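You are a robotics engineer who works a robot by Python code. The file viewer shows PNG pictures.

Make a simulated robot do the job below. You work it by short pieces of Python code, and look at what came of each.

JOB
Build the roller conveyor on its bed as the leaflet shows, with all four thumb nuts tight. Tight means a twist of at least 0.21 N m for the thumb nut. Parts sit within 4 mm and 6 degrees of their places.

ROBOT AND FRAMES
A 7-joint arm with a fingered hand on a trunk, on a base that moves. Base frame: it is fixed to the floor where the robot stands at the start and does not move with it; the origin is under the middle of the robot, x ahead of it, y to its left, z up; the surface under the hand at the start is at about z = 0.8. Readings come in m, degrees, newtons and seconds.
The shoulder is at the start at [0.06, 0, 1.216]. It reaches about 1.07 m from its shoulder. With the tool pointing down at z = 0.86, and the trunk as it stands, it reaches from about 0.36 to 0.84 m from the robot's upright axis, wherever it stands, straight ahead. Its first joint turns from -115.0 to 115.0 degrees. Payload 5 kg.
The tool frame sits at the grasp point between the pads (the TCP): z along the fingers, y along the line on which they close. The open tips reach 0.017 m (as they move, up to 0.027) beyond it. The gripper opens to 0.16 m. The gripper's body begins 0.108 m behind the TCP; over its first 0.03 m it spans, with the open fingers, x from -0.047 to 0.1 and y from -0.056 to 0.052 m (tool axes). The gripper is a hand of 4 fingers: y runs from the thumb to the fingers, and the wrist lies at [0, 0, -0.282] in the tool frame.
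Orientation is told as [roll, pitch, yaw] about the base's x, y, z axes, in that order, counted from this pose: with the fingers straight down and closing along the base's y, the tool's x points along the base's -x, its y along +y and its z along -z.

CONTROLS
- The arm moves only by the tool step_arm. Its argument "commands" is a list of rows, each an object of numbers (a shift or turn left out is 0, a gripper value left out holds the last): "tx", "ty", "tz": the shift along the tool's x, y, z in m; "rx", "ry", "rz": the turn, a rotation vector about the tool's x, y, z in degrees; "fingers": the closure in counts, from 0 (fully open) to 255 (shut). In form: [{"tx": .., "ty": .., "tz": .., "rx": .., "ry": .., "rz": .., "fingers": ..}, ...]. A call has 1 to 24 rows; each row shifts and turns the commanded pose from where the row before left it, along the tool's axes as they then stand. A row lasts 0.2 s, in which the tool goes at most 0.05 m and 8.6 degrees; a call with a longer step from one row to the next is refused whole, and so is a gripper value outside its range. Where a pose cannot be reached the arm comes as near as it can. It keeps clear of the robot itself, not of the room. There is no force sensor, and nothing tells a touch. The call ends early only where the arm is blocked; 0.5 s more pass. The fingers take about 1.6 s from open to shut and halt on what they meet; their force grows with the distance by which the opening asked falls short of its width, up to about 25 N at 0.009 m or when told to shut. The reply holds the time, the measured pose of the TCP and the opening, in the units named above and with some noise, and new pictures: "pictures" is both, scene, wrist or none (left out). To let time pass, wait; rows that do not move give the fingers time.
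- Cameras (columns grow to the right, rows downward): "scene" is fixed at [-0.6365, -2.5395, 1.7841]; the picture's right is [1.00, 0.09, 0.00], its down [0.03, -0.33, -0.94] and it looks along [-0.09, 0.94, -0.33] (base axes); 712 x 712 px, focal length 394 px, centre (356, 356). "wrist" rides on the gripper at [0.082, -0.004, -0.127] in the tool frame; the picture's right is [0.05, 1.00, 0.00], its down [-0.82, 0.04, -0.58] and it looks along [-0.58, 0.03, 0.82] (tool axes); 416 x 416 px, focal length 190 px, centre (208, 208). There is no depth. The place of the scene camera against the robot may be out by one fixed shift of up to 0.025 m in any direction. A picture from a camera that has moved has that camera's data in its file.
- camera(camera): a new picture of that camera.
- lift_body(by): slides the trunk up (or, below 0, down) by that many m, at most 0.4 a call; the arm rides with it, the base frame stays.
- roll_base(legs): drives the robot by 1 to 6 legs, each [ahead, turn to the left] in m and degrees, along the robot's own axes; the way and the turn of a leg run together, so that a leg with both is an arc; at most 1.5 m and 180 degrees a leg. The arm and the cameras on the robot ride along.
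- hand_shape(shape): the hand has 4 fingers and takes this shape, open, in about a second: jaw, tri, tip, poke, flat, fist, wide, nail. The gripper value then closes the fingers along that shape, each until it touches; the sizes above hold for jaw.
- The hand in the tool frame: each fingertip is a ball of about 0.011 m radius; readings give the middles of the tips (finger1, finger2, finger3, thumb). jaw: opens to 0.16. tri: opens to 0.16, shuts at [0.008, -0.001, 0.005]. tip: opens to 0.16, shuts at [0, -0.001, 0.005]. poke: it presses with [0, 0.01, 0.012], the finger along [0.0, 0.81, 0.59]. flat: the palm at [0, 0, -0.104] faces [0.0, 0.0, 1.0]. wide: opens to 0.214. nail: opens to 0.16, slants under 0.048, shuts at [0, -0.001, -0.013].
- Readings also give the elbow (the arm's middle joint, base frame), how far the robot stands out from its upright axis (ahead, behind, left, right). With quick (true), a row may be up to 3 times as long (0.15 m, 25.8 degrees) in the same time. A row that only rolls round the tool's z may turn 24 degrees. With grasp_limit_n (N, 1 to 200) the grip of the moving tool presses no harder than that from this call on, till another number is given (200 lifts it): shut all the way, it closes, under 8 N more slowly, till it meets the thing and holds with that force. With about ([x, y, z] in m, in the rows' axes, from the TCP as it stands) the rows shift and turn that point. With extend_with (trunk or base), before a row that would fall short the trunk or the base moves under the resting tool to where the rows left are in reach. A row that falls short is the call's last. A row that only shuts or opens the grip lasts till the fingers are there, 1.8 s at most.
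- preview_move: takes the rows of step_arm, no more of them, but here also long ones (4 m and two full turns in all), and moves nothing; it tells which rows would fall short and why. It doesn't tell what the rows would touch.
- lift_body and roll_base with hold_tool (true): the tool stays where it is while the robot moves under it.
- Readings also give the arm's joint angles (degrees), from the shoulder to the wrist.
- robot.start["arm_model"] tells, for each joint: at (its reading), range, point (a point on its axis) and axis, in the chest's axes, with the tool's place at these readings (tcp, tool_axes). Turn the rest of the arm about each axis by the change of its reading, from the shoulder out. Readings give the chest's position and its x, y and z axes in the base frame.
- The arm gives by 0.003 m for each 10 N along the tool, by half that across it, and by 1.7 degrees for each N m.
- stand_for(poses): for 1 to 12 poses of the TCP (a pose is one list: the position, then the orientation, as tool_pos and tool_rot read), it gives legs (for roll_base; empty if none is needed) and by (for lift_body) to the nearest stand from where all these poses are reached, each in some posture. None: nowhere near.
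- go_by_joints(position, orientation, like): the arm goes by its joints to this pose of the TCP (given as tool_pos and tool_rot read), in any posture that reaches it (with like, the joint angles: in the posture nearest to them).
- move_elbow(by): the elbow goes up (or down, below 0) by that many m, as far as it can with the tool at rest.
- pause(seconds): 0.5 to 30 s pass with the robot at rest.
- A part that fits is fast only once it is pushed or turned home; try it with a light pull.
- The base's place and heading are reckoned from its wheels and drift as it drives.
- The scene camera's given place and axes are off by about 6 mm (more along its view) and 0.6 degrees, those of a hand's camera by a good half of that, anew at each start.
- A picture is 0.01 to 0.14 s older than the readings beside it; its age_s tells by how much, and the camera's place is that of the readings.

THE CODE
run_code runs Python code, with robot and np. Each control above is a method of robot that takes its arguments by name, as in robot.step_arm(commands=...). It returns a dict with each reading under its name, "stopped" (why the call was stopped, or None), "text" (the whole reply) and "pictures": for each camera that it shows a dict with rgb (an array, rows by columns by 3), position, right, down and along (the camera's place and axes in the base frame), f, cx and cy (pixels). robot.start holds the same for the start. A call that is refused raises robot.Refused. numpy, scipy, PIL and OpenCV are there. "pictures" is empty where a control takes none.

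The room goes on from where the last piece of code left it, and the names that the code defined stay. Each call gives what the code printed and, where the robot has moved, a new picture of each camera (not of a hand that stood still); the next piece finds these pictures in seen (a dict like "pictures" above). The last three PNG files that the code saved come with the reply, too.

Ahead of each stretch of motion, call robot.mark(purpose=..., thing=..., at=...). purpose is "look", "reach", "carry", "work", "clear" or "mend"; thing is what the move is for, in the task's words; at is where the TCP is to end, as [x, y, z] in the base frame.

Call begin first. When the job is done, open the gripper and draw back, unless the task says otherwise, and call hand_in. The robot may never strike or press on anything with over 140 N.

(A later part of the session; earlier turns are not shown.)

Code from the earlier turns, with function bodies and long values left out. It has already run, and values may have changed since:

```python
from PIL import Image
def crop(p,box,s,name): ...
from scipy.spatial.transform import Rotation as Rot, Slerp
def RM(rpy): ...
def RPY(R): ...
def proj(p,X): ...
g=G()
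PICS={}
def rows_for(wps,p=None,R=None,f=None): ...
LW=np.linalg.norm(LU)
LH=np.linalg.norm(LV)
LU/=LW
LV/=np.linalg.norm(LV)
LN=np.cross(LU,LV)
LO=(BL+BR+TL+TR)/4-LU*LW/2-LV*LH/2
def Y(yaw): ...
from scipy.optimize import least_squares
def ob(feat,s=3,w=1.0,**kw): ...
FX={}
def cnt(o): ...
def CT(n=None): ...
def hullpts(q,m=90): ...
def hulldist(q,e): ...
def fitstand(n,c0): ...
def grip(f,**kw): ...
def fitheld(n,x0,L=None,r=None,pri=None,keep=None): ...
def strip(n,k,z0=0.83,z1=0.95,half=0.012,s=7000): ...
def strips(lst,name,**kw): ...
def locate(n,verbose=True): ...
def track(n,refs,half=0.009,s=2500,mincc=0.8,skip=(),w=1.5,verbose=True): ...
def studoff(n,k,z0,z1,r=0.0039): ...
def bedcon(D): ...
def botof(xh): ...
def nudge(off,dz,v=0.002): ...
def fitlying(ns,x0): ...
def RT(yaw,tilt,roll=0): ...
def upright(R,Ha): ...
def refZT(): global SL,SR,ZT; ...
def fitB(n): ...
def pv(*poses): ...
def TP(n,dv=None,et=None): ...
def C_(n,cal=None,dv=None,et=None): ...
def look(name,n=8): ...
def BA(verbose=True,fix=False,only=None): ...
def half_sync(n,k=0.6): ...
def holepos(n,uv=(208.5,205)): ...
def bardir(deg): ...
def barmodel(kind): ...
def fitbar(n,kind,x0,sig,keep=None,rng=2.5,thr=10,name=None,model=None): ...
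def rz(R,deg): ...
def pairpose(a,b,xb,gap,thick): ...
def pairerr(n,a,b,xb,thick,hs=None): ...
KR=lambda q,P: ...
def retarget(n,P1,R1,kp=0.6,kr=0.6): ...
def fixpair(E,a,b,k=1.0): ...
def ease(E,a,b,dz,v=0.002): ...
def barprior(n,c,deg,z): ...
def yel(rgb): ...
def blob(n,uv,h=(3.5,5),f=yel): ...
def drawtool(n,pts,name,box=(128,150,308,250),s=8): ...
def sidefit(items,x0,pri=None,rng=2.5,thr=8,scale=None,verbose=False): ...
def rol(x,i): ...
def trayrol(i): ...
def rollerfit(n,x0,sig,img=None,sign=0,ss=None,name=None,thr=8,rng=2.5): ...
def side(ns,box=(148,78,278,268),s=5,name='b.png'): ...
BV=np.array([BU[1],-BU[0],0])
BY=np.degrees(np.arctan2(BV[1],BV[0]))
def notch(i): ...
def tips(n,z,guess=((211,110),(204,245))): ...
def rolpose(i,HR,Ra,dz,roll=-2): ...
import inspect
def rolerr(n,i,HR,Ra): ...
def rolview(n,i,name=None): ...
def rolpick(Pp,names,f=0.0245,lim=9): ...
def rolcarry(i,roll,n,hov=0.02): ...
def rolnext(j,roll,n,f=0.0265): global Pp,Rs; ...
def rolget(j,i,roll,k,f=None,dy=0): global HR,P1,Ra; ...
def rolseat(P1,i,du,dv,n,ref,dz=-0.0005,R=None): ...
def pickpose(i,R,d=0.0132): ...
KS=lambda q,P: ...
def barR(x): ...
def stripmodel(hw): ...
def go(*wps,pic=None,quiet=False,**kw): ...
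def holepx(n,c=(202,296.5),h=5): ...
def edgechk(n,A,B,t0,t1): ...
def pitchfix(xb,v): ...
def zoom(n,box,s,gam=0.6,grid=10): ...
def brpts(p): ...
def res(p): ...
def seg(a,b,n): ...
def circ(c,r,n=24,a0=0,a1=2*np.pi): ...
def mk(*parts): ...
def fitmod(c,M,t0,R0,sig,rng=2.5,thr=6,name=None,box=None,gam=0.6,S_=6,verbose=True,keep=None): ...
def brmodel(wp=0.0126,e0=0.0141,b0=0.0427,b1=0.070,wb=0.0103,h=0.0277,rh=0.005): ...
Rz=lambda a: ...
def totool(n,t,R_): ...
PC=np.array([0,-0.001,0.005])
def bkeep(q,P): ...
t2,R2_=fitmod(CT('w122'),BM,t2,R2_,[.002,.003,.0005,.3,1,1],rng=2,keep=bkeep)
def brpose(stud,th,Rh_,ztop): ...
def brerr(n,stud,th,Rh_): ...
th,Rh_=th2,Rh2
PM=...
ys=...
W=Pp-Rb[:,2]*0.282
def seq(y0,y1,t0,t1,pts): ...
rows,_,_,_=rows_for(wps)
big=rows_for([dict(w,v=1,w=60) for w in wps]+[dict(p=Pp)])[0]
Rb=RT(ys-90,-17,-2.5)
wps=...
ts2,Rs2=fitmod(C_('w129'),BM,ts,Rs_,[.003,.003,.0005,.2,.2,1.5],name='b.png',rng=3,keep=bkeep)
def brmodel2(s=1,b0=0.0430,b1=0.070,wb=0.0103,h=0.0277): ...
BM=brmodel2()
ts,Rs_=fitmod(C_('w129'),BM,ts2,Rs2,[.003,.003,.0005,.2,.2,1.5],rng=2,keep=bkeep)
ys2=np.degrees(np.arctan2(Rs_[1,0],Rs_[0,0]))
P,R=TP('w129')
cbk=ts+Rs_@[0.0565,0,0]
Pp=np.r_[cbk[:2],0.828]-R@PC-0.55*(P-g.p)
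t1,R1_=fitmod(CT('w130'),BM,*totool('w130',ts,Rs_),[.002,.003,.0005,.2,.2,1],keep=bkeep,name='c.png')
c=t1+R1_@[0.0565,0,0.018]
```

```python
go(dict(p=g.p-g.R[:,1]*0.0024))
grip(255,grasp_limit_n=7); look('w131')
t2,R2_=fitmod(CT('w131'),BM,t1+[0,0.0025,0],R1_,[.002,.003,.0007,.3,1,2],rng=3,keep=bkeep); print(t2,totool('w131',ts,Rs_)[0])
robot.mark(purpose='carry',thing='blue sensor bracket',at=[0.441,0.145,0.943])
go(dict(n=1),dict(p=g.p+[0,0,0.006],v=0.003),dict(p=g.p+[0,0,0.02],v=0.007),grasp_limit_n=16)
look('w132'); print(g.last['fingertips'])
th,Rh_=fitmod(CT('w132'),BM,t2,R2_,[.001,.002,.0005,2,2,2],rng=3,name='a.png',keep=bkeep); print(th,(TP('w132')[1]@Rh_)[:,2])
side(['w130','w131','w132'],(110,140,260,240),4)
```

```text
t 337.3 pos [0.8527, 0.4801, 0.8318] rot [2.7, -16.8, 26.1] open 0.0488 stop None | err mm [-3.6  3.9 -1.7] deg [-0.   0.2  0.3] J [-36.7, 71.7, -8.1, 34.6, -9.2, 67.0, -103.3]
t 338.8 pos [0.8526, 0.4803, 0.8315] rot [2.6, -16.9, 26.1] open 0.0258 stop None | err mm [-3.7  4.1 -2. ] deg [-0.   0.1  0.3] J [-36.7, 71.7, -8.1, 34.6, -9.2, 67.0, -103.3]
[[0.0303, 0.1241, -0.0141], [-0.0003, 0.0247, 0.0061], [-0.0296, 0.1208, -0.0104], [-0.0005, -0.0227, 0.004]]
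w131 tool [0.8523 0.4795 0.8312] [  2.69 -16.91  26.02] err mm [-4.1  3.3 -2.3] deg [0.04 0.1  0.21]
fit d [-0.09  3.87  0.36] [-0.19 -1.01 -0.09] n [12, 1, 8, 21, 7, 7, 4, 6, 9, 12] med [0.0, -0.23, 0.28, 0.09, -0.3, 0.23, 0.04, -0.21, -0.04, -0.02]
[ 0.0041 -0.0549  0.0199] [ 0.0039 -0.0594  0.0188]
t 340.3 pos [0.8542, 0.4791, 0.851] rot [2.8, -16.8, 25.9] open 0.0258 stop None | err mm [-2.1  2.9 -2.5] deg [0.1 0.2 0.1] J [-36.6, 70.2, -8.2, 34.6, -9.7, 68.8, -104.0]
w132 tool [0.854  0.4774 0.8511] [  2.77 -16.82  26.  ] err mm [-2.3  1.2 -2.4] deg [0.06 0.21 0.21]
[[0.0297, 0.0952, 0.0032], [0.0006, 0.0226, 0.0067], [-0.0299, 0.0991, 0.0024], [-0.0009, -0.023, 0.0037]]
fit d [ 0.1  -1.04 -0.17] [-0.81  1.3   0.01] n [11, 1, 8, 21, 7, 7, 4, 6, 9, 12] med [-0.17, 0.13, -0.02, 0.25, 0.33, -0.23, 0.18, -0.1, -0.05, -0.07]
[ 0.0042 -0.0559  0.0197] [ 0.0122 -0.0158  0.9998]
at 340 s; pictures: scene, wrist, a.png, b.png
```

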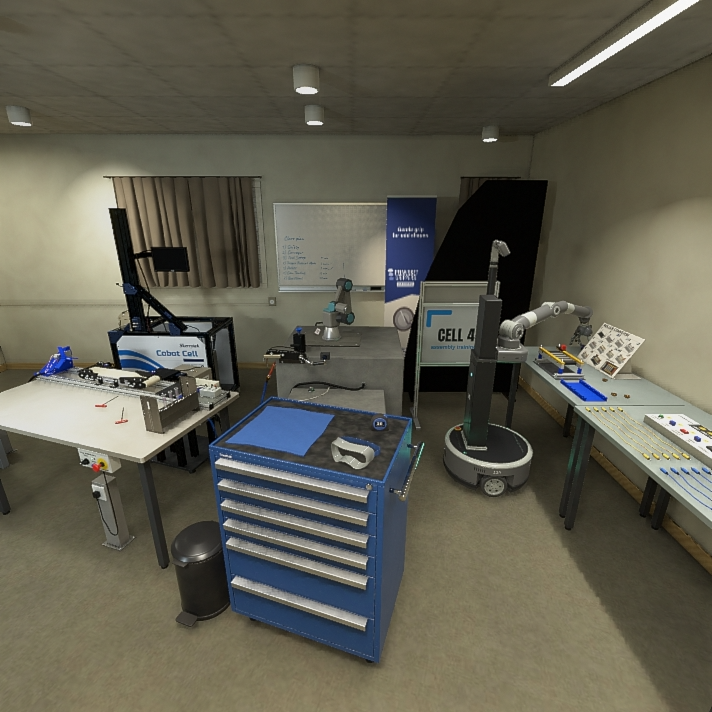

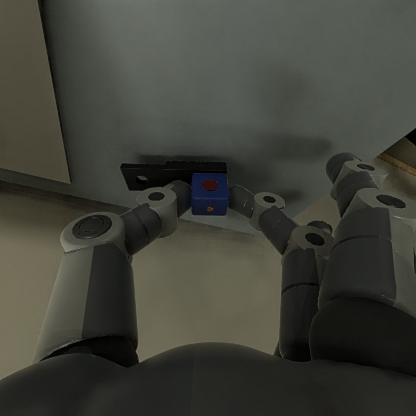

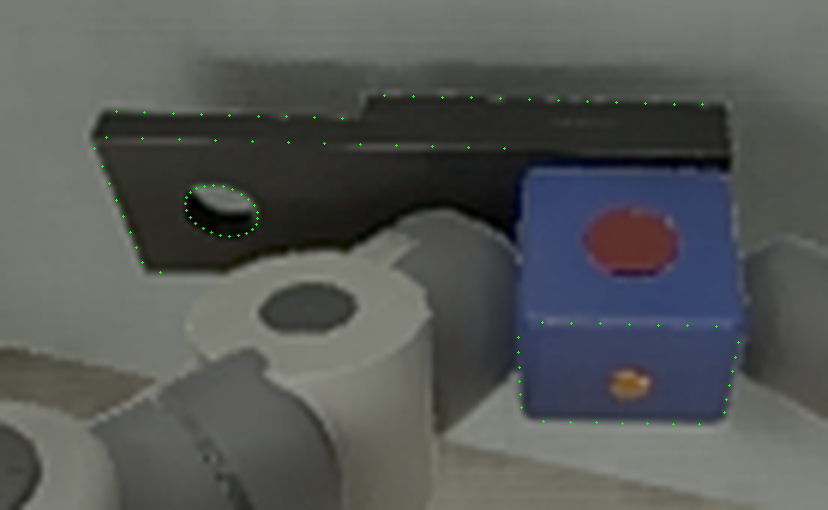

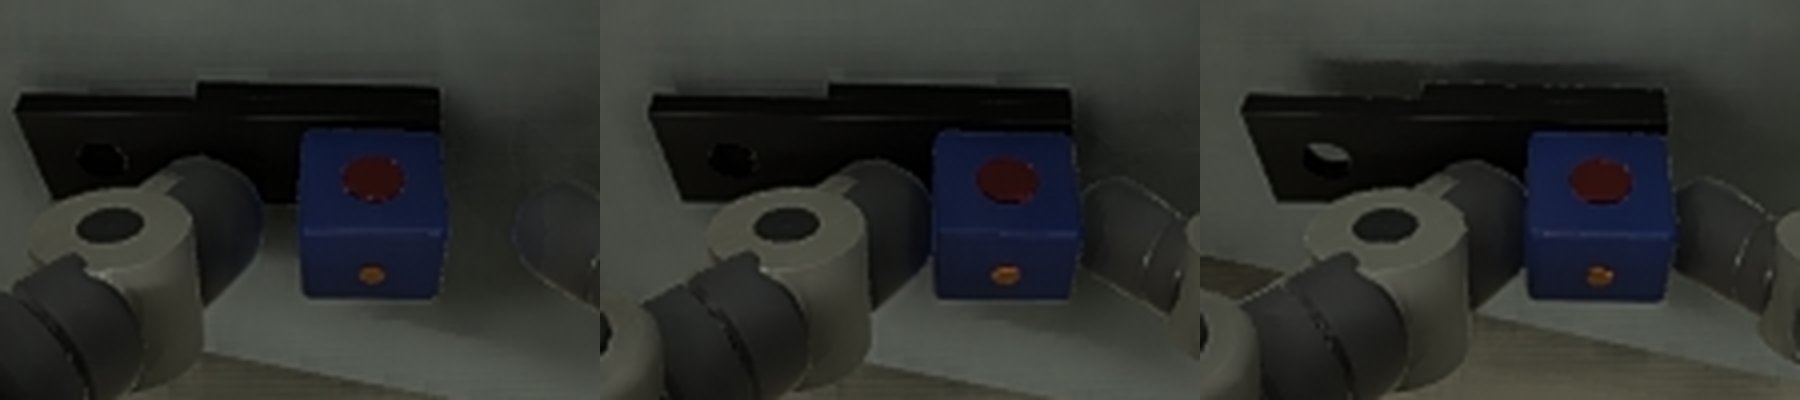

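```python
def brerr(n,stud,th,Rh_):
    P,R=TP(n); h=P+R@th; Rw=R@Rh_; hb=h-Rw[:,2]*0.0052; e=FX[stud]-hb
    lips=[(h+Rw@[u,0,-0.0102]-FX[stud])@BV*1000 for u in (0.02,0.069)]
    print('stud-hole mm',(e*1000).round(2),'yaw err',round(np.degrees(np.arctan2(Rw[1,0],Rw[0,0]))-(BY-90),2),'up',np.degrees(Rw[:2,2]).round(2),'lips across',np.round(lips,2)); return e,np.degrees(np.arctan2(Rw[1,0],Rw[0,0]))-(BY-90)
Ph,Rh=brpose('stNL',th,Rh_,0.938+0.0052+0.018); print(Ph,RPY(Rh))
R0=g.R.copy(); Rend=Rz(200)@Rh   # same tilt as the target, at the start's yaw
def Rat(s): return Rz(-200*s)@Rot.from_rotvec(Rot.from_matrix(Rend@R0.T).as_rotvec()*s).as_matrix()@R0
wps=[dict(p=g.p+[-0.008,0,0.035],v=0.025),dict(p=[0.79,0.485,0.935],v=0.04,R=Rat(0.04)),dict(p=[0.69,0.465,0.985],R=Rat(0.24),w=8.4),dict(p=[0.585,0.395,1.01],R=Rat(0.49),w=8.4),dict(p=[0.50,0.30,1.012],R=Rat(0.74),w=8.4),dict(p=[Ph[0]+0.008,Ph[1]+0.035,1.005],R=Rat(0.98),w=8.4),dict(p=Ph+[0.002,0.007,0.01],v=0.02,R=Rh),dict(p=Ph+[0,0,0.002],v=0.006),dict(n=1)]
print(robot.preview_move(commands=rows_for([dict(w,v=1,w=60) for w in wps]+[dict(p=Ph-[0,0,0.045])])[0])['text'])
go(*wps)
look('w133'); track('w133',['w124','w59','w60','w72','w48','w99','w65','w17','w18']); crop(PICS['w133'],(0,0,416,416),3,'b.png')
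th2,Rh2=fitmod(CT('w133'),BM,th,Rh_,[.0005,.001,.0003,.5,.5,.7],rng=2,name='a.png',keep=bkeep)
brerr('w133','stNL',th2,Rh2)
```

```text
[0.4418 0.1463 0.9827] [   1.5963  -17.0513 -174.8342]
every row is in reach
fingertips at the last pose, as now bent (base frame): [[0.479, 0.056, 0.926], [0.442, 0.124, 0.931], [0.422, 0.046, 0.945], [0.438, 0.17, 0.933]]
t 347.5 pos [0.4425, 0.1442, 0.9825] rot [1.6, -17.4, -174.6] open 0.0254 stop None | err mm [ 0.7 -2.1 -2.2] deg [-0.1 17.2 26.6] J [-95.7, 27.4, -84.9, 123.6, 0.9, 89.3, 53.0]
w133 tool [0.4414 0.1437 0.9832] [  1.14  -7.29 169.66] err mm [-0.4 -2.6 -1.5] deg [-0.07  7.09 10.75]
no features
fit d [ 0.22 -0.36 -0.22] [-0.23 -0.01 -0.05] n [12, 2, 7, 19, 6, 7, 5, 5, 9, 12] med [0.09, 0.18, -0.02, 0.11, 0.0, 0.39, 0.62, -0.17, -0.07, -0.16]
stud-hole mm [ 13.58   4.79 -19.85] yaw err 10.82 up [6.98 0.94] lips across [-10.85  -1.65]
at 348 s; pictures: scene, wrist, b.png, a.png
```

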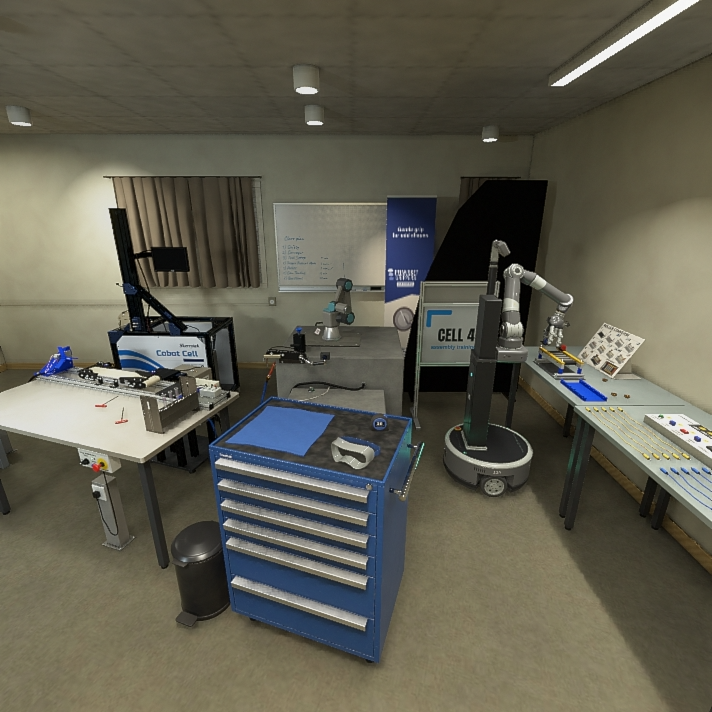

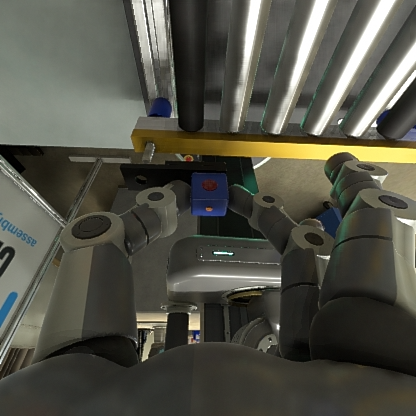

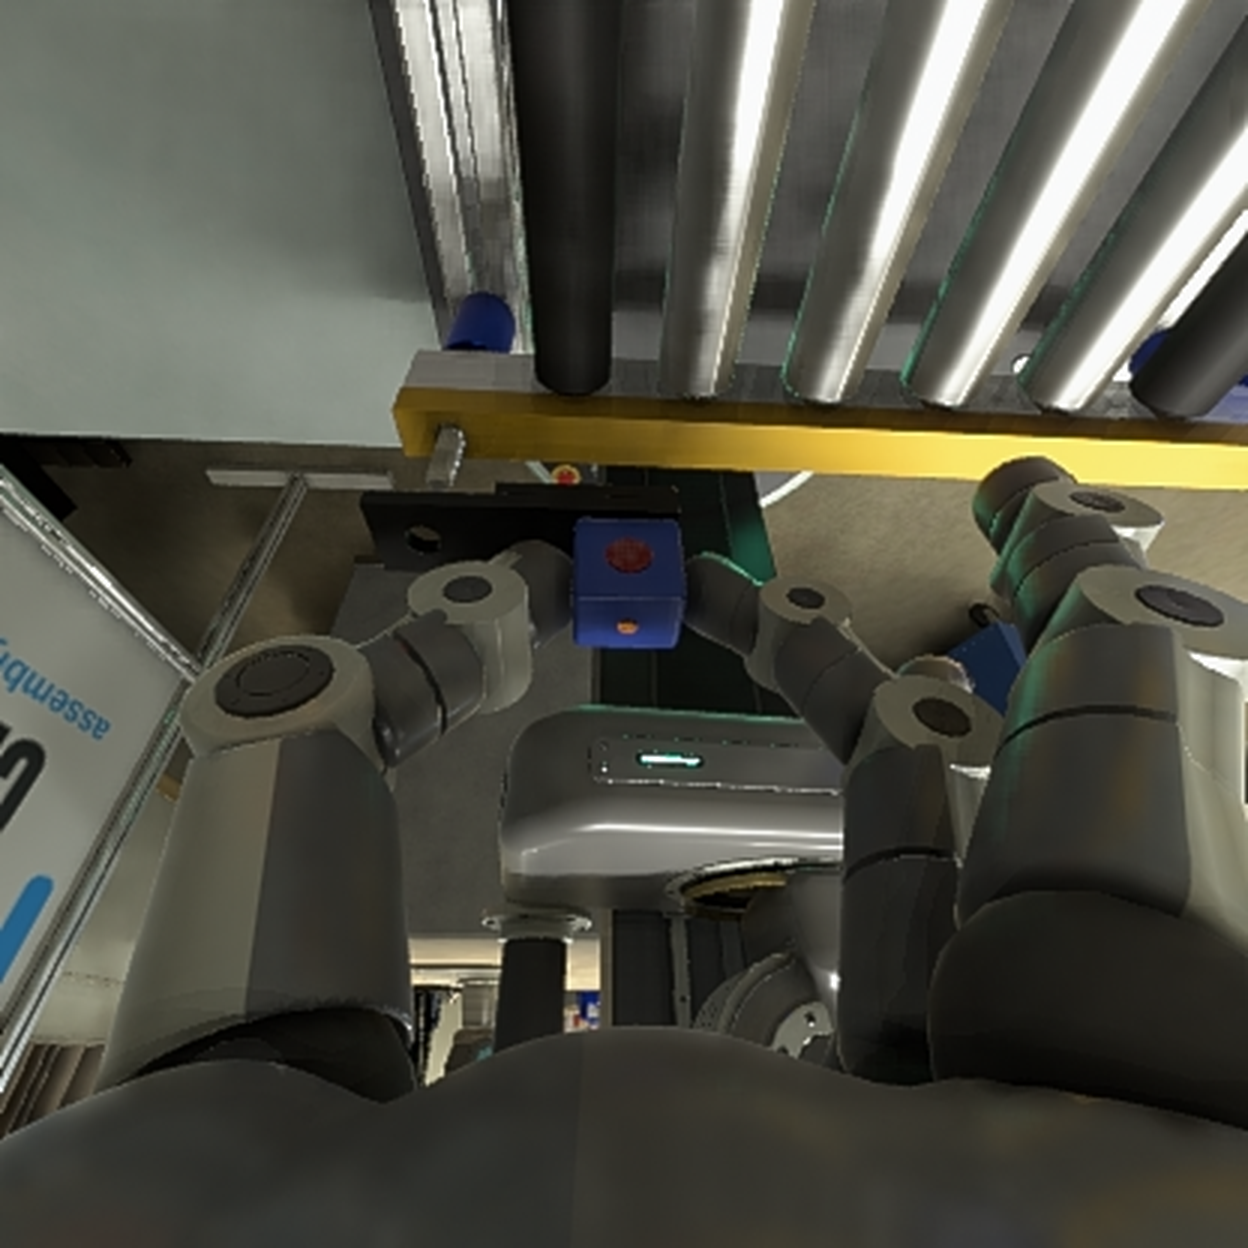

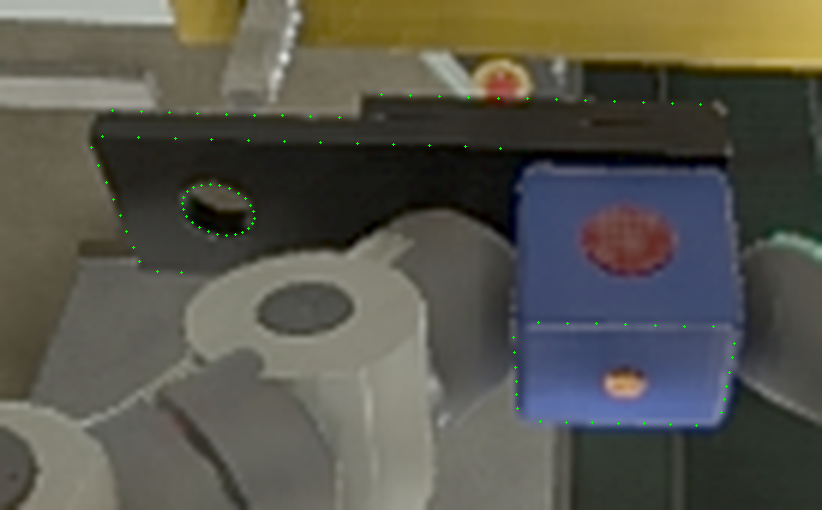

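```python
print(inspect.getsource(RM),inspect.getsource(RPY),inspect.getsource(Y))
R0=np.diag([-1.,1,-1]); print(RPY(g.R))
import types
used=set()
def walk(co):
    used.update(co.co_names)
    for c in co.co_consts:
        if isinstance(c,types.CodeType): walk(c)
for k,v in list(globals().items()):
    if isinstance(v,types.FunctionType) and v.__globals__ is globals(): walk(v.__code__)
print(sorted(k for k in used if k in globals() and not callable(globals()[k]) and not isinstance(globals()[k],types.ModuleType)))
look('w133'); track('w133',['w124','w59','w60','w72','w48','w99','w65','w17','w18'])
brerr('w133','stNL',th2,Rh2)
c=C_('w133'); print(proj(c,FX['stNL']),proj(c,np.r_[FX['stNL'][:2],0.9138]),proj(c,FX['scNR']),proj(c,FX['bedNL']))
Image.fromarray(zoom('w133',(120,90,200,190),10,0.8)).save('a.png')
```

```text
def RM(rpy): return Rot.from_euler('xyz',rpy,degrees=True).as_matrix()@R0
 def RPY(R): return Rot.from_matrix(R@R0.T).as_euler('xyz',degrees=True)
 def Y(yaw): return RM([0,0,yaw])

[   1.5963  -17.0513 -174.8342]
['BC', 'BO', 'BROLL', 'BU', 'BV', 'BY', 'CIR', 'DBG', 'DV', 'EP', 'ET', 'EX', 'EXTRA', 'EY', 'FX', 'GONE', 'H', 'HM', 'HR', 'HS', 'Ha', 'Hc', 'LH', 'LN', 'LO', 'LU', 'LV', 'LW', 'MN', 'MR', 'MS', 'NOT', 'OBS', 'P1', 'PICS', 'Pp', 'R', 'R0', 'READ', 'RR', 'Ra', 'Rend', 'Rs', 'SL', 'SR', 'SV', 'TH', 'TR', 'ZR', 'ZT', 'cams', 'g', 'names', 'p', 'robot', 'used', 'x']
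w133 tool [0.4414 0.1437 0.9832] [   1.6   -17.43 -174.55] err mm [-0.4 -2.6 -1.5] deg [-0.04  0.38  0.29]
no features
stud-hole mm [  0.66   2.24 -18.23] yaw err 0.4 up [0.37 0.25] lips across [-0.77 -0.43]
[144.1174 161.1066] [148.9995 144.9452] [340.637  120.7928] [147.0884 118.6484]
at 348 s; pictures: a.png
```

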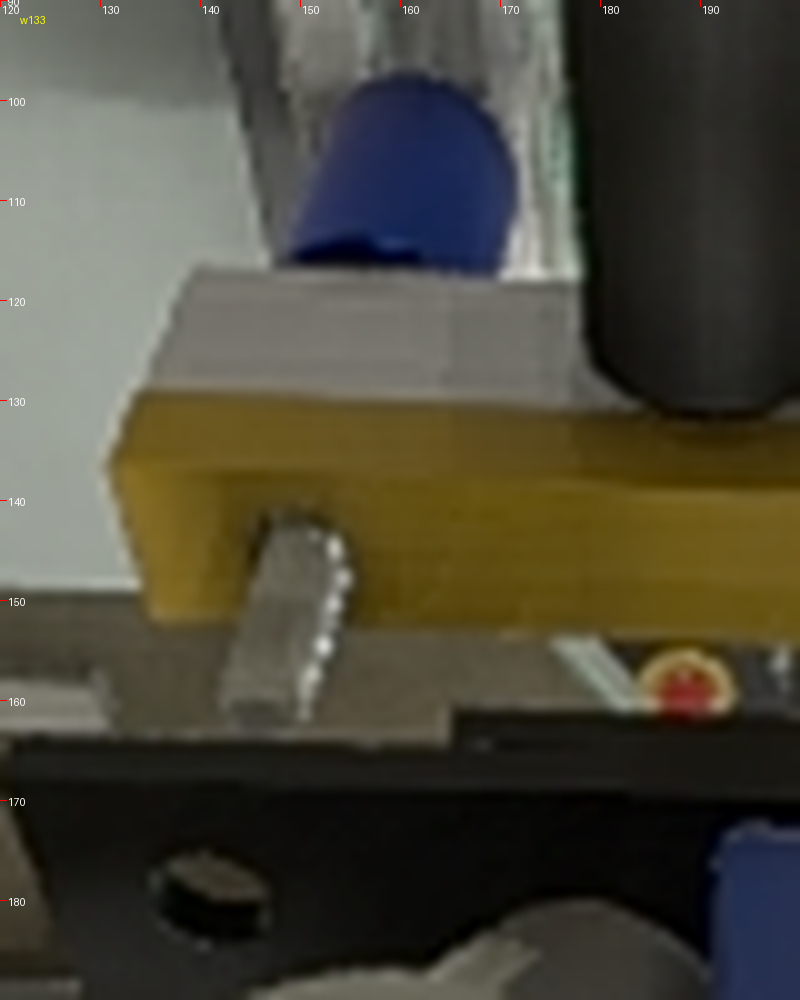

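```python
FX['stNLb']=np.r_[FX['stNL'][:2],0.9138]
ob('stNL',s=1,w133=(145.9,162.2)); ob('stNLb',s=1,w133=(150.4,145.6)); ob('scNR',w=0.5,w133=(1021,364)); locate('w133')
th,Rh_=th2,Rh2
e,ye=brerr('w133','stNL',th,Rh_)
# turn about the hole by part of the yaw error
P,R=TP('w133'); hw=R@th; dR=Rz(-ye*0.6)
p1=g.p+np.r_[e[:2]*0.7,0]+(hw-dR@hw)
go(dict(p=p1+[0,0,-0.009],R=dR@g.R,v=0.005),dict(p=p1+[0,0,-0.0145],v=0.003),dict(n=1))
look('w134')
c=C_('w134'); print(proj(c,FX['stNL']),proj(c,FX['stNLb']),proj(c,FX['scNR']))
Image.fromarray(zoom('w134',(115,100,200,200),10,0.7)).save('a.png')
```

```text
locate w133 dv [ 0.7   1.3   0.01 -0.02 -0.02  0.  ] {'scNR': [0.7, 0.0], 'stNL': [-0.2, -0.3], 'stNLb': [-0.0, 0.1]}
stud-hole mm [ -0.05   0.95 -18.22] yaw err 0.41 up [0.35 0.27] lips across [0.07 0.41]
t 348.7 pos [0.4438, 0.1467, 0.9688] rot [1.6, -17.4, -175.0] open 0.0254 stop None | err mm [ 2.3 -0.2 -1.4] deg [-0.   0.3  0.1] J [-93.9, 28.8, -82.9, 124.4, 3.3, 87.6, 52.9]
w134 tool [0.4418 0.1463 0.9684] [   1.65  -17.41 -175.08] err mm [ 0.2 -0.7 -1.9] deg [-0.08  0.35  0.02]
[143.921  173.3825] [149.0144 155.5097] [347.2256 125.5195]
at 349 s; pictures: scene, wrist, a.png
```

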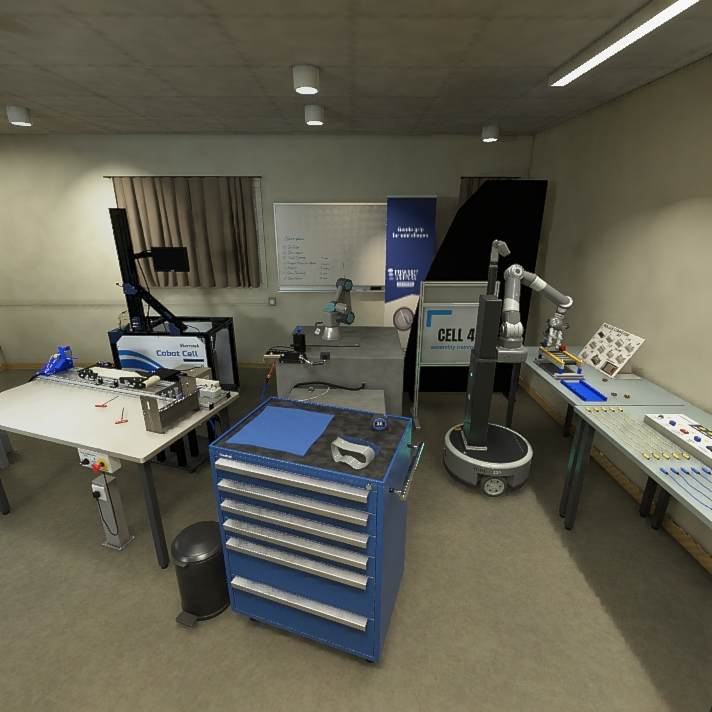

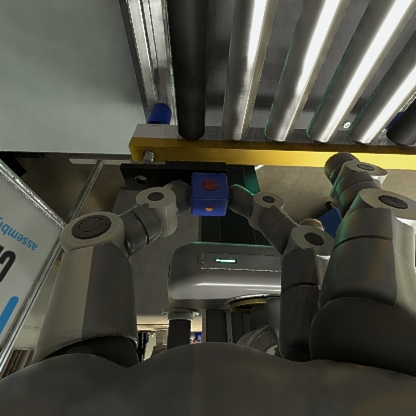

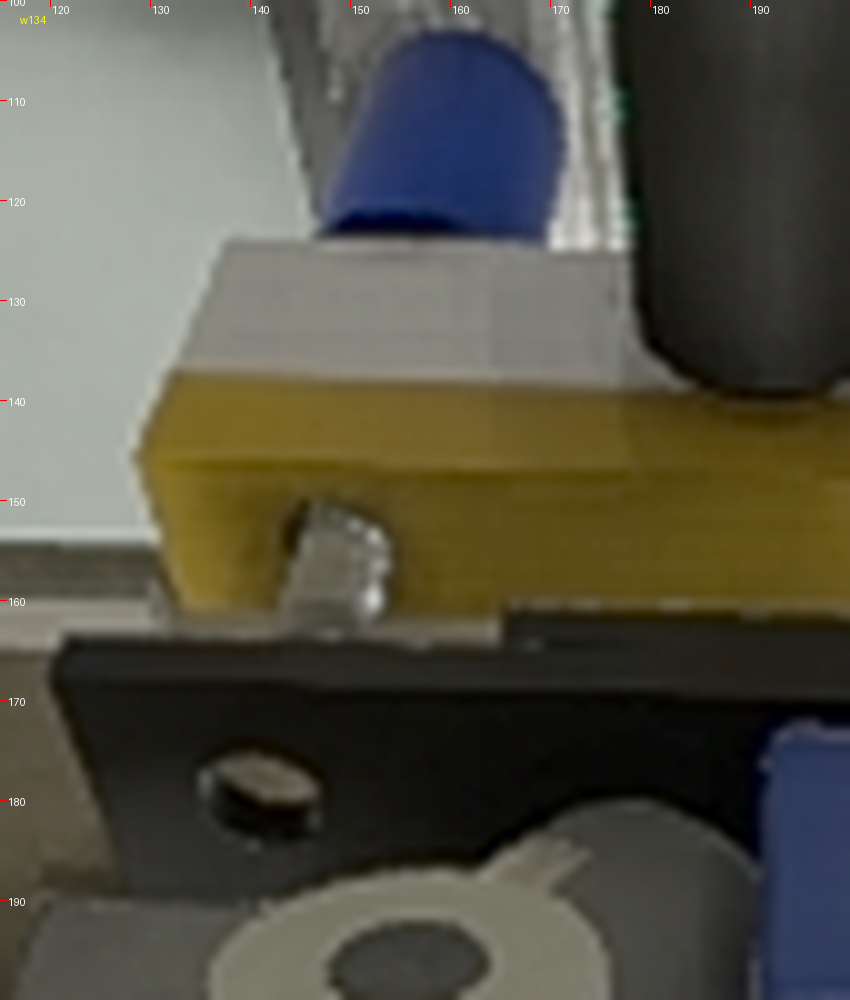

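```python
ob('stNLb',s=1,w134=(149.3,154.6)); track('w134',['w133'],skip=('stNLb',))
e,ye=brerr('w134','stNL',th,Rh_)
assert np.abs(e[:2]).max()<0.0025
P,R=TP('w134'); hw=R@th; dR=Rz(-ye*0.6)
p1=g.p+np.r_[e[:2]*0.9,0]+(hw-dR@hw)
go(dict(p=p1+[0,0,-0.001],R=dR@g.R),dict(p=p1+[0,0,-0.0115],v=0.002),dict(n=1))
look('w135')
th2,Rh2=fitmod(CT('w135'),BM,th,Rh_,[.001,.001,.001,2,2,2],rng=2,name='a.png',keep=lambda q,P:bkeep(q,P)&(np.hypot(P[:,0],P[:,1])>0.006),box=(105,130,245,230),S_=7)
e,ye=brerr('w135','stNL',th2,Rh2)
```

```text
locate w134 dv [-0.5   0.16  0.43  0.02  0.01  0.01] {'stNLb': [-0.1, 0.2]}
stud-hole mm [ 0.28 -0.5  -3.8 ] yaw err -0.1 up [0.36 0.28] lips across [-0.3  -0.38]
t 350.3 pos [0.4412, 0.147, 0.9568] rot [1.6, -17.4, -175.0] open 0.0255 stop None | err mm [-0.7  0.5 -1.9] deg [-0.   0.3  0. ] J [-92.5, 29.9, -81.2, 125.3, 5.3, 85.9, 52.6]
w135 tool [0.4398 0.1462 0.9566] [   1.61  -17.45 -175.02] err mm [-2.  -0.2 -2.2] deg [-0.05  0.4  -0.  ]
fit d [ 0.32  0.38 -0.88] [-0.33 -0.7  -0.22] n [12, 1, 8, 0, 6, 7, 6, 6, 9, 12] med [0.07, -0.04, -0.02, None, -0.08, 0.14, 0.11, -0.15, -0.07, -0.12]
stud-hole mm [1.24 0.01 7.63] yaw err 0.22 up [1.07 0.58] lips across [-1.25 -1.06]
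at 350 s; pictures: scene, wrist, a.png
```

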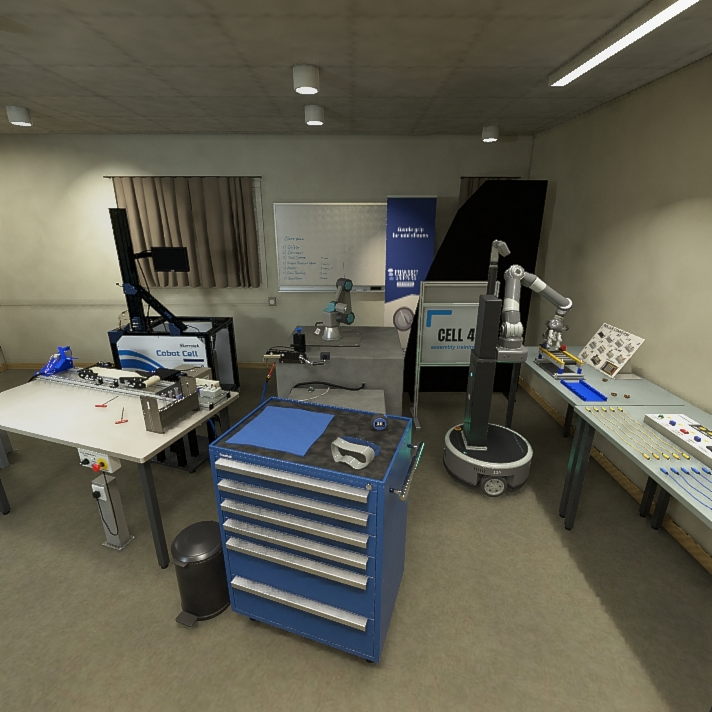

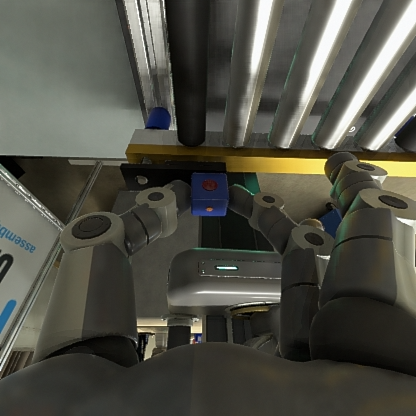

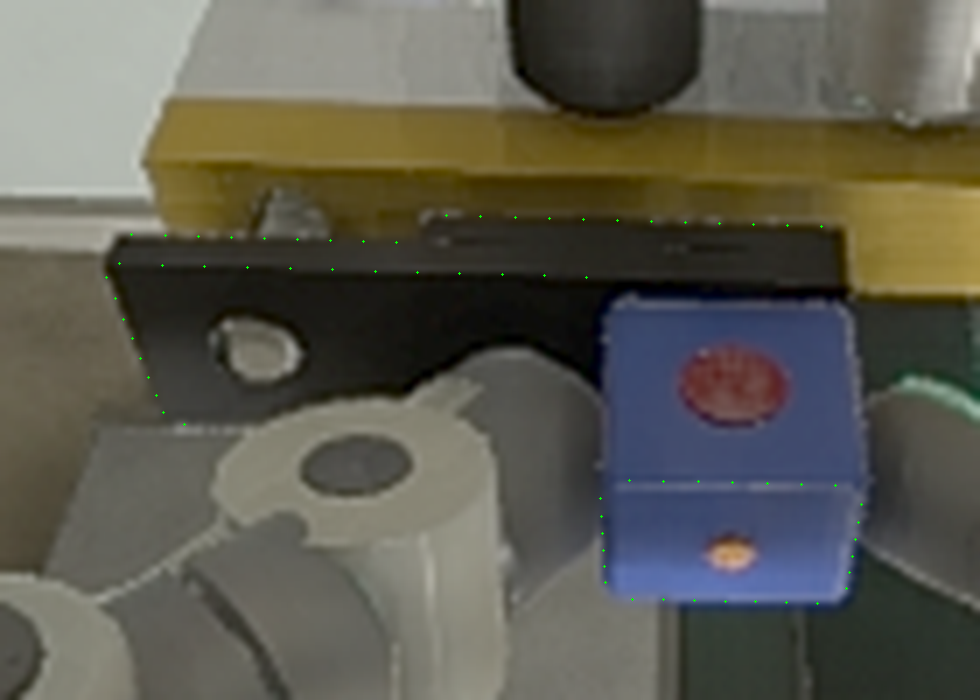

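```python
o=BV*0.0008
go(dict(p=g.p+o+[0,0,-0.009],v=0.003),dict(p=g.p+o+[0,0,-0.017],v=0.002),dict(n=1))
look('w136')
th2,Rh2=fitmod(CT('w136'),BM,th,Rh_,[.001,.001,.001,2,2,2],rng=2,name='a.png',keep=lambda q,P:bkeep(q,P)&(np.hypot(P[:,0],P[:,1])>0.006),box=(105,130,245,230),S_=7)
e,ye=brerr('w136','stNL',th2,Rh2)
```

```text
t 352.3 pos [0.4422, 0.1473, 0.9408] rot [1.6, -17.4, -174.9] open 0.0255 stop None | err mm [-0.4  0.8 -0.9] deg [-0.   0.3  0.1] J [-90.2, 31.4, -78.9, 126.1, 8.0, 83.7, 51.8]
w136 tool [0.4415 0.1461 0.9415] [   1.54  -17.42 -174.95] err mm [-1.1 -0.5 -0.2] deg [0.02 0.37 0.05]
fit d [ 0.59  0.38 -0.73] [-0.34  1.52  0.03] n [12, 1, 8, 0, 6, 7, 6, 5, 9, 12] med [0.01, 0.21, -0.03, None, 0.24, -0.05, 0.24, -0.13, -0.06, -0.07]
stud-hole mm [-0.88  0.12 22.86] yaw err 0.08 up [-1.18  0.37] lips across [0.99 1.06]
at 352 s; pictures: scene, wrist, a.png
```

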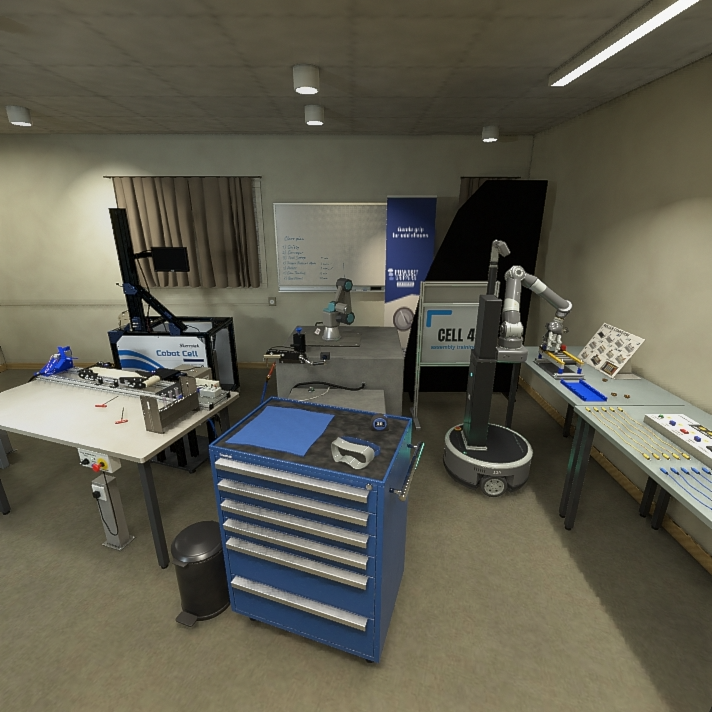

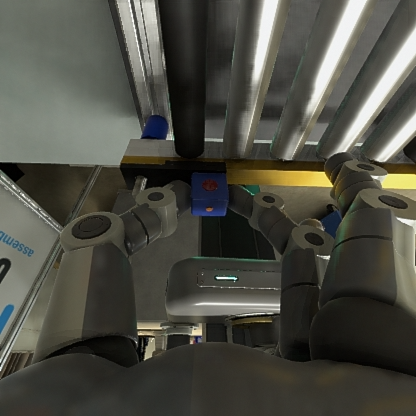

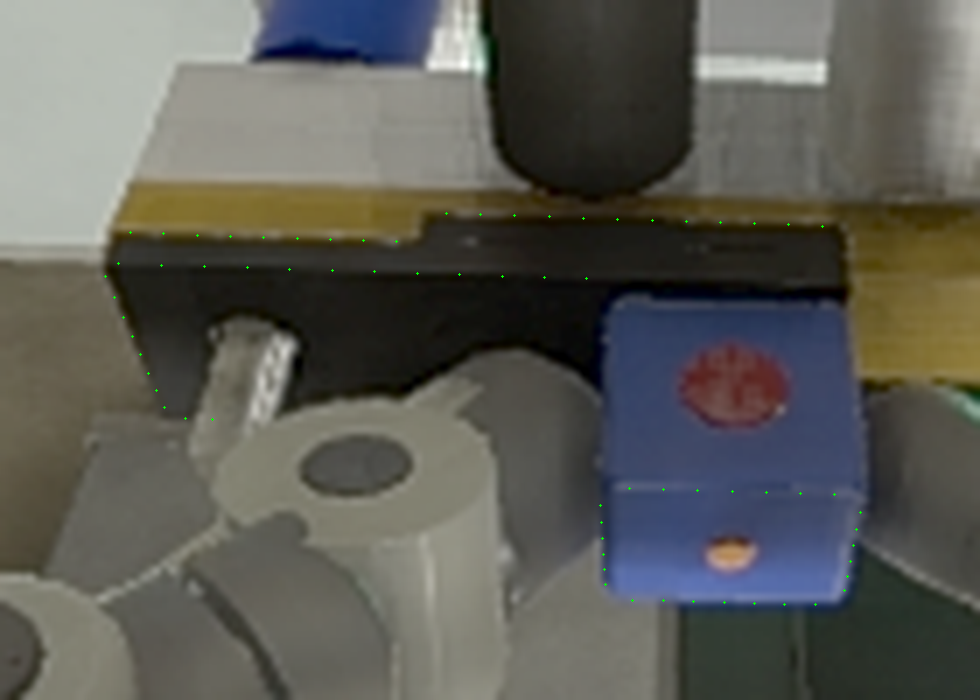

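```python
robot.mark(purpose='clear',thing='blue sensor bracket',at=[g.p[0],g.p[1],0.99])
grip(cnt(0.035)); look('w137')
crop(PICS['w137'],(105,130,245,230),7,'b.png')
Image.fromarray(np.hstack([zoom('w28',(20,55,140,160),8,0.8),zoom('w124',(0,10,130,115),8,0.8)])).save('a.png')
print(LO,LU,LV,LN,LW,LH)
```

```text
t 353.6 pos [0.4422, 0.1472, 0.9408] rot [1.6, -17.4, -174.9] open 0.034 stop None | err mm [-0.4  0.7 -0.9] deg [-0.   0.3  0.1] J [-90.3, 31.4, -78.9, 126.1, 7.9, 83.7, 51.8]
[[0.0301, 0.1185, -0.01], [0.0004, 0.0277, 0.0065], [-0.0297, 0.1195, -0.0099], [-0.0001, -0.0304, 0.0039]]
w137 tool [0.4416 0.146  0.9415] [   1.55  -17.42 -174.95] err mm [-1.1 -0.6 -0.2] deg [0.02 0.37 0.05]
[0.7569 0.3426 0.8146] [ 0.1088 -0.994  -0.0092] [0.4969 0.0464 0.8666] [-0.861  -0.0989  0.4989] 0.40827680759181345 0.2942096324664797
at 354 s; pictures: scene, wrist, b.png, a.png
```

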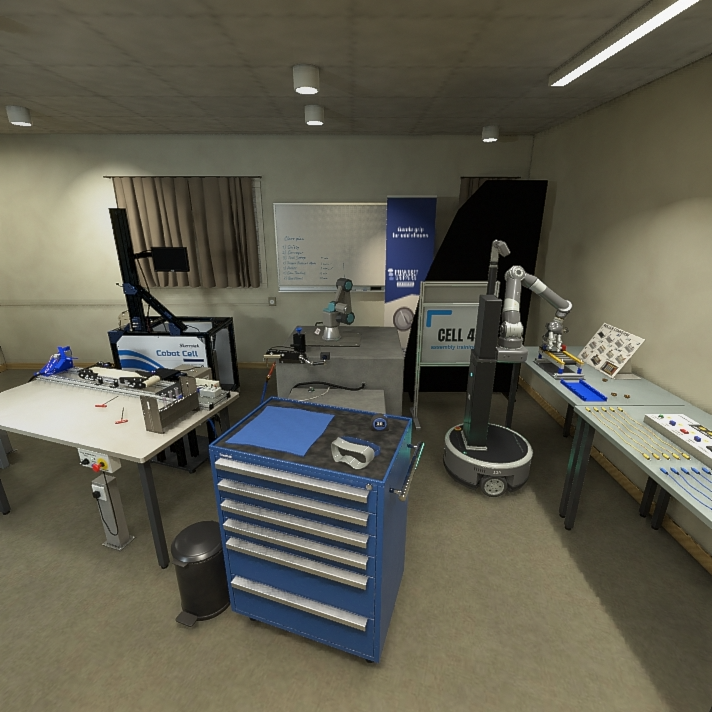

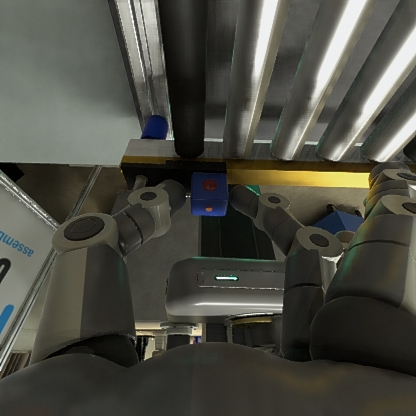

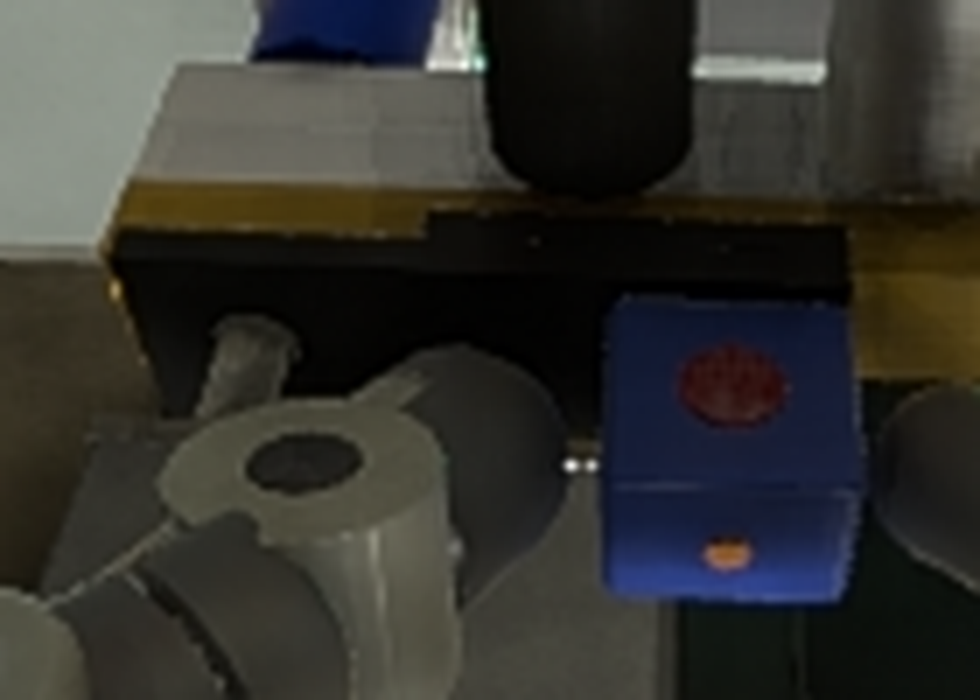

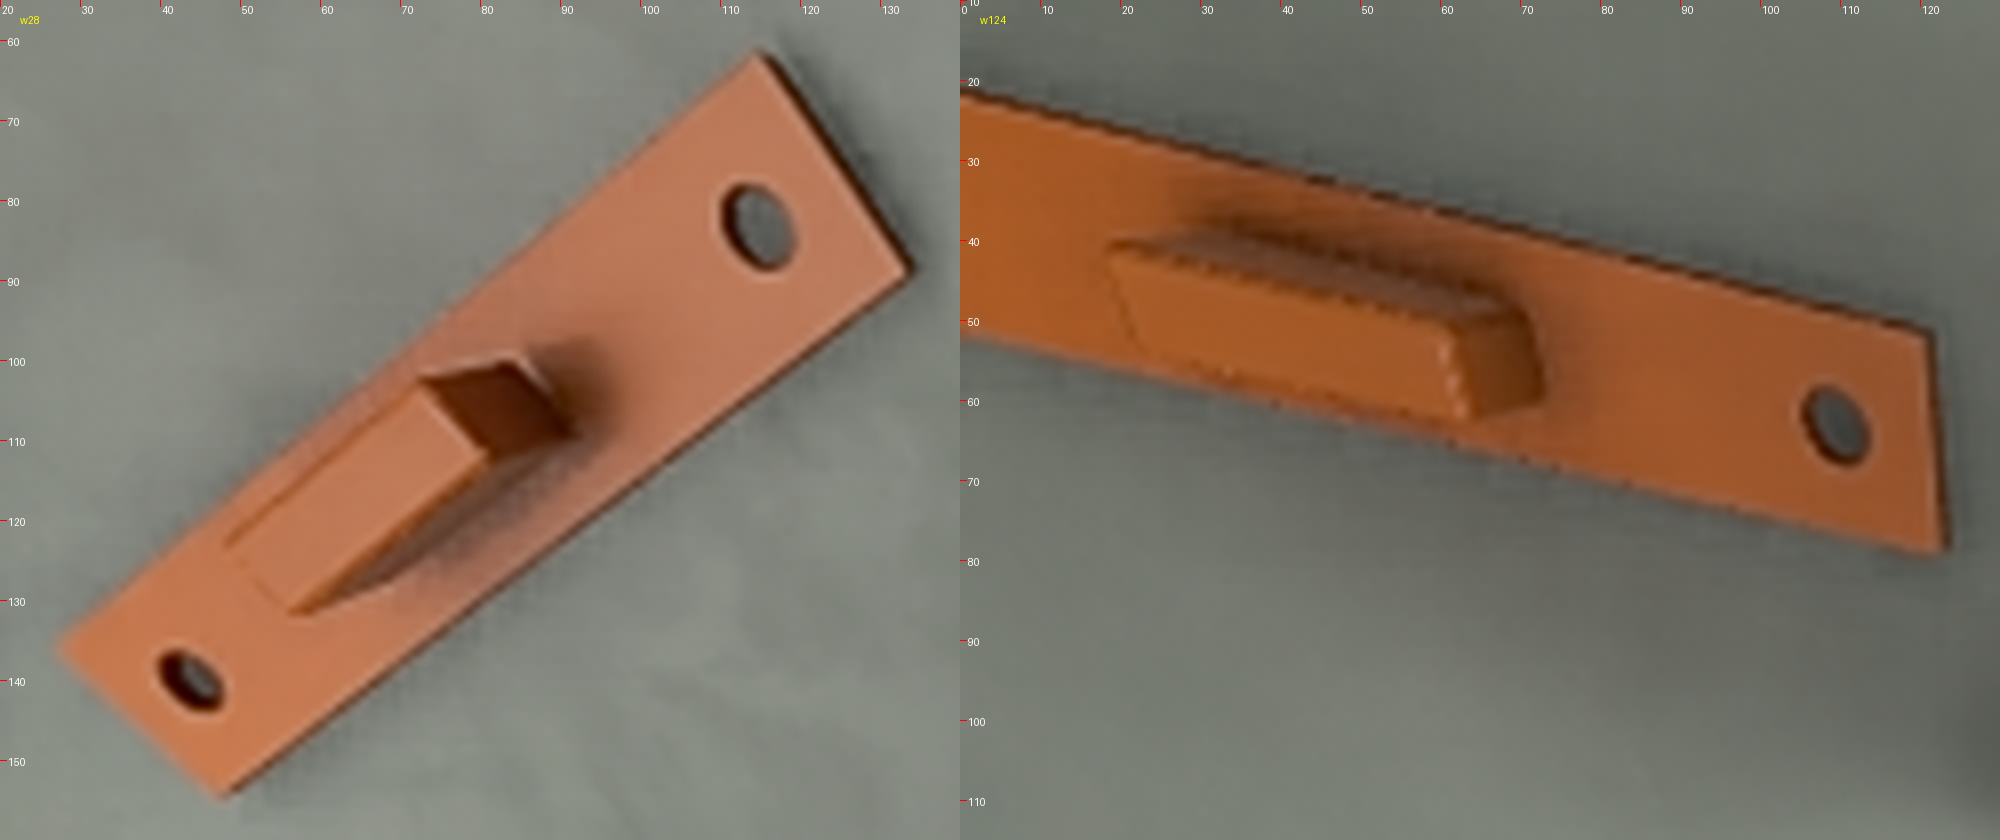

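```python
EO={'w28':[((1,1,'p'),(114.8,61)),((1,-1,'p'),(133.6,88.7)),((-1,1,'p'),(27,136)),((-1,-1,'p'),(47.6,154.7)),((1,0,'h'),(114.7,83.2)),((-1,0,'h'),(43.8,140.2)),((1,1,'r'),(72,102.2)),((1,-1,'r'),(81.5,112)),((-1,1,'r'),(48,123)),((-1,-1,'r'),(57,132)),((1,1,'b'),(84,99.7)),((1,-1,'b'),(92.3,109.5))],
 'w124':[((-1,0,'h'),(109.5,63)),((-1,-1,'p'),(120.8,51.3)),((-1,1,'p'),(122.8,79)),((1,-1,'r'),(18.3,40.3)),((-1,-1,'r'),(61,49.7)),((-1,1,'r'),(63.8,62.7)),((1,1,'r'),(22.7,54))]}
def espt(q,k):
    a,b,t=k; L_,W_,hs,l_,w_,h_=q[4:]; v={'p':[a*L_,b*W_,0],'h':[a*hs,0,0],'r':[a*l_,b*w_,h_],'b':[a*l_,b*w_,0]}[t]
    return q[:3]+Rz(q[3])@v
s=least_squares(lambda q:np.concatenate([proj(C_(n),espt(q,k))-uv for n in EO for k,uv in EO[n]]),[0.611,0.341,0.807,86.9,0.075,0.016,0.061,0.021,0.006,0.02],x_scale=[1e-3]*3+[1]+[1e-3]*6,loss='soft_l1'); ES=s.x; print(ES,np.abs(s.fun).max())
Rb=RT(ES[3]-180,0,-2.5); Pp=np.r_[ES[:2],ES[2]+ES[9]-0.008]-Rb@PC; print(Pp)
for q_ in ([0.03,0.131,-0.005],[-0.03,0.131,-0.005],[0.03,0.137,-0.04],[-0.03,0.137,-0.04],[0.03,0.106,0.015]):
    X=Pp+Rb@q_; print(X,'dist to leaflet plane',round((X-LO)@LN,4))
```

```text
[ 0.6114  0.3407  0.806  87.0526  0.0752  0.0139  0.0612  0.02    0.0056  0.023 ] 0.7429104706357492
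[0.6122 0.3407 0.8261]
[0.7442 0.3639 0.8368] dist to leaflet plane 0.0198
[0.7411 0.304  0.8368] dist to leaflet plane 0.0284
[0.7487 0.3637 0.872 ] dist to leaflet plane 0.0336
[0.7456 0.3038 0.872 ] dist to leaflet plane 0.0422
[0.7201 0.3652 0.8157] dist to leaflet plane 0.0299
at 354 s; pictures: none, as the robot has not moved
```

```python
def slerp(Ra_,Rb_,s): return Rot.from_rotvec(Rot.from_matrix(Rb_@Ra_.T).as_rotvec()*s).as_matrix()@Ra_
Rst=g.R.copy()
robot.mark(purpose='reach',thing='orange end stop',at=Pp.tolist())
go(dict(p=g.p+[0,0,0.02],v=0.01),dict(p=g.p+[0.003,0.004,0.052],v=0.035),dict(p=[0.50,0.235,1.005],R=slerp(Rst,Rb,0.4),w=8.4),dict(p=[0.575,0.315,0.975],R=slerp(Rst,Rb,0.8),w=8.4),dict(p=Pp+[-0.005,-0.003,0.08],R=Rb,v=0.035,w=8.4),dict(p=Pp+[0,0,0.04],v=0.014),dict(n=1))
look('w138'); crop(PICS['w138'],(0,0,416,416),3,'a.png')
def esmodel(L=0.0752,W=0.0139,hs=0.061,l=0.020,w=0.0058,h=0.023):
    return mk(seg([-0.07,W,0],[0.072,W,0],30),seg([-0.07,-W,0],[0.072,-W,0],30),seg([L,-0.011,0],[L,0.011,0],8),seg([-L,-0.011,0],[-L,0.011,0],8),circ([hs,0,0],0.0049),circ([-hs,0,0],0.0049),seg([-l+.003,w,h],[l-.003,w,h],8),seg([-l+.003,-w,h],[l-.003,-w,h],8),seg([l,-0.004,h],[l,0.004,h],4))
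EM=esmodel()
te,Re=fitmod(C_('w138'),EM,ES[:3].copy(),Rz(ES[3]),[.002,.002,.0007,.2,.2,1],name='b.png',rng=2.5); print(te)
```

```text
t 357.6 pos [0.6111, 0.3416, 0.8642] rot [2.2, 0.1, -92.8] open 0.034 stop None | err mm [-1.1  0.9 -1.9] deg [0.1 0.3 0.1] J [-69.9, 42.7, -44.4, 99.0, 19.6, 60.1, -2.4]
w138 tool [0.6098 0.3414 0.8634] [  2.21   0.12 -92.69] err mm [-2.4  0.8 -2.7] deg [0.13 0.28 0.26]
fit d [-0.12 -0.15 -0.48] [ 0.07 -0.04 -0.08] n [30, 30, 8, 8, 24, 24, 8, 8, 4] med [0.05, 0.0, -0.4, 0.18, 0.06, -0.11, -0.62, 0.22, -0.1]
[0.6113 0.3406 0.8055]
at 358 s; pictures: scene, wrist, a.png, b.png
```

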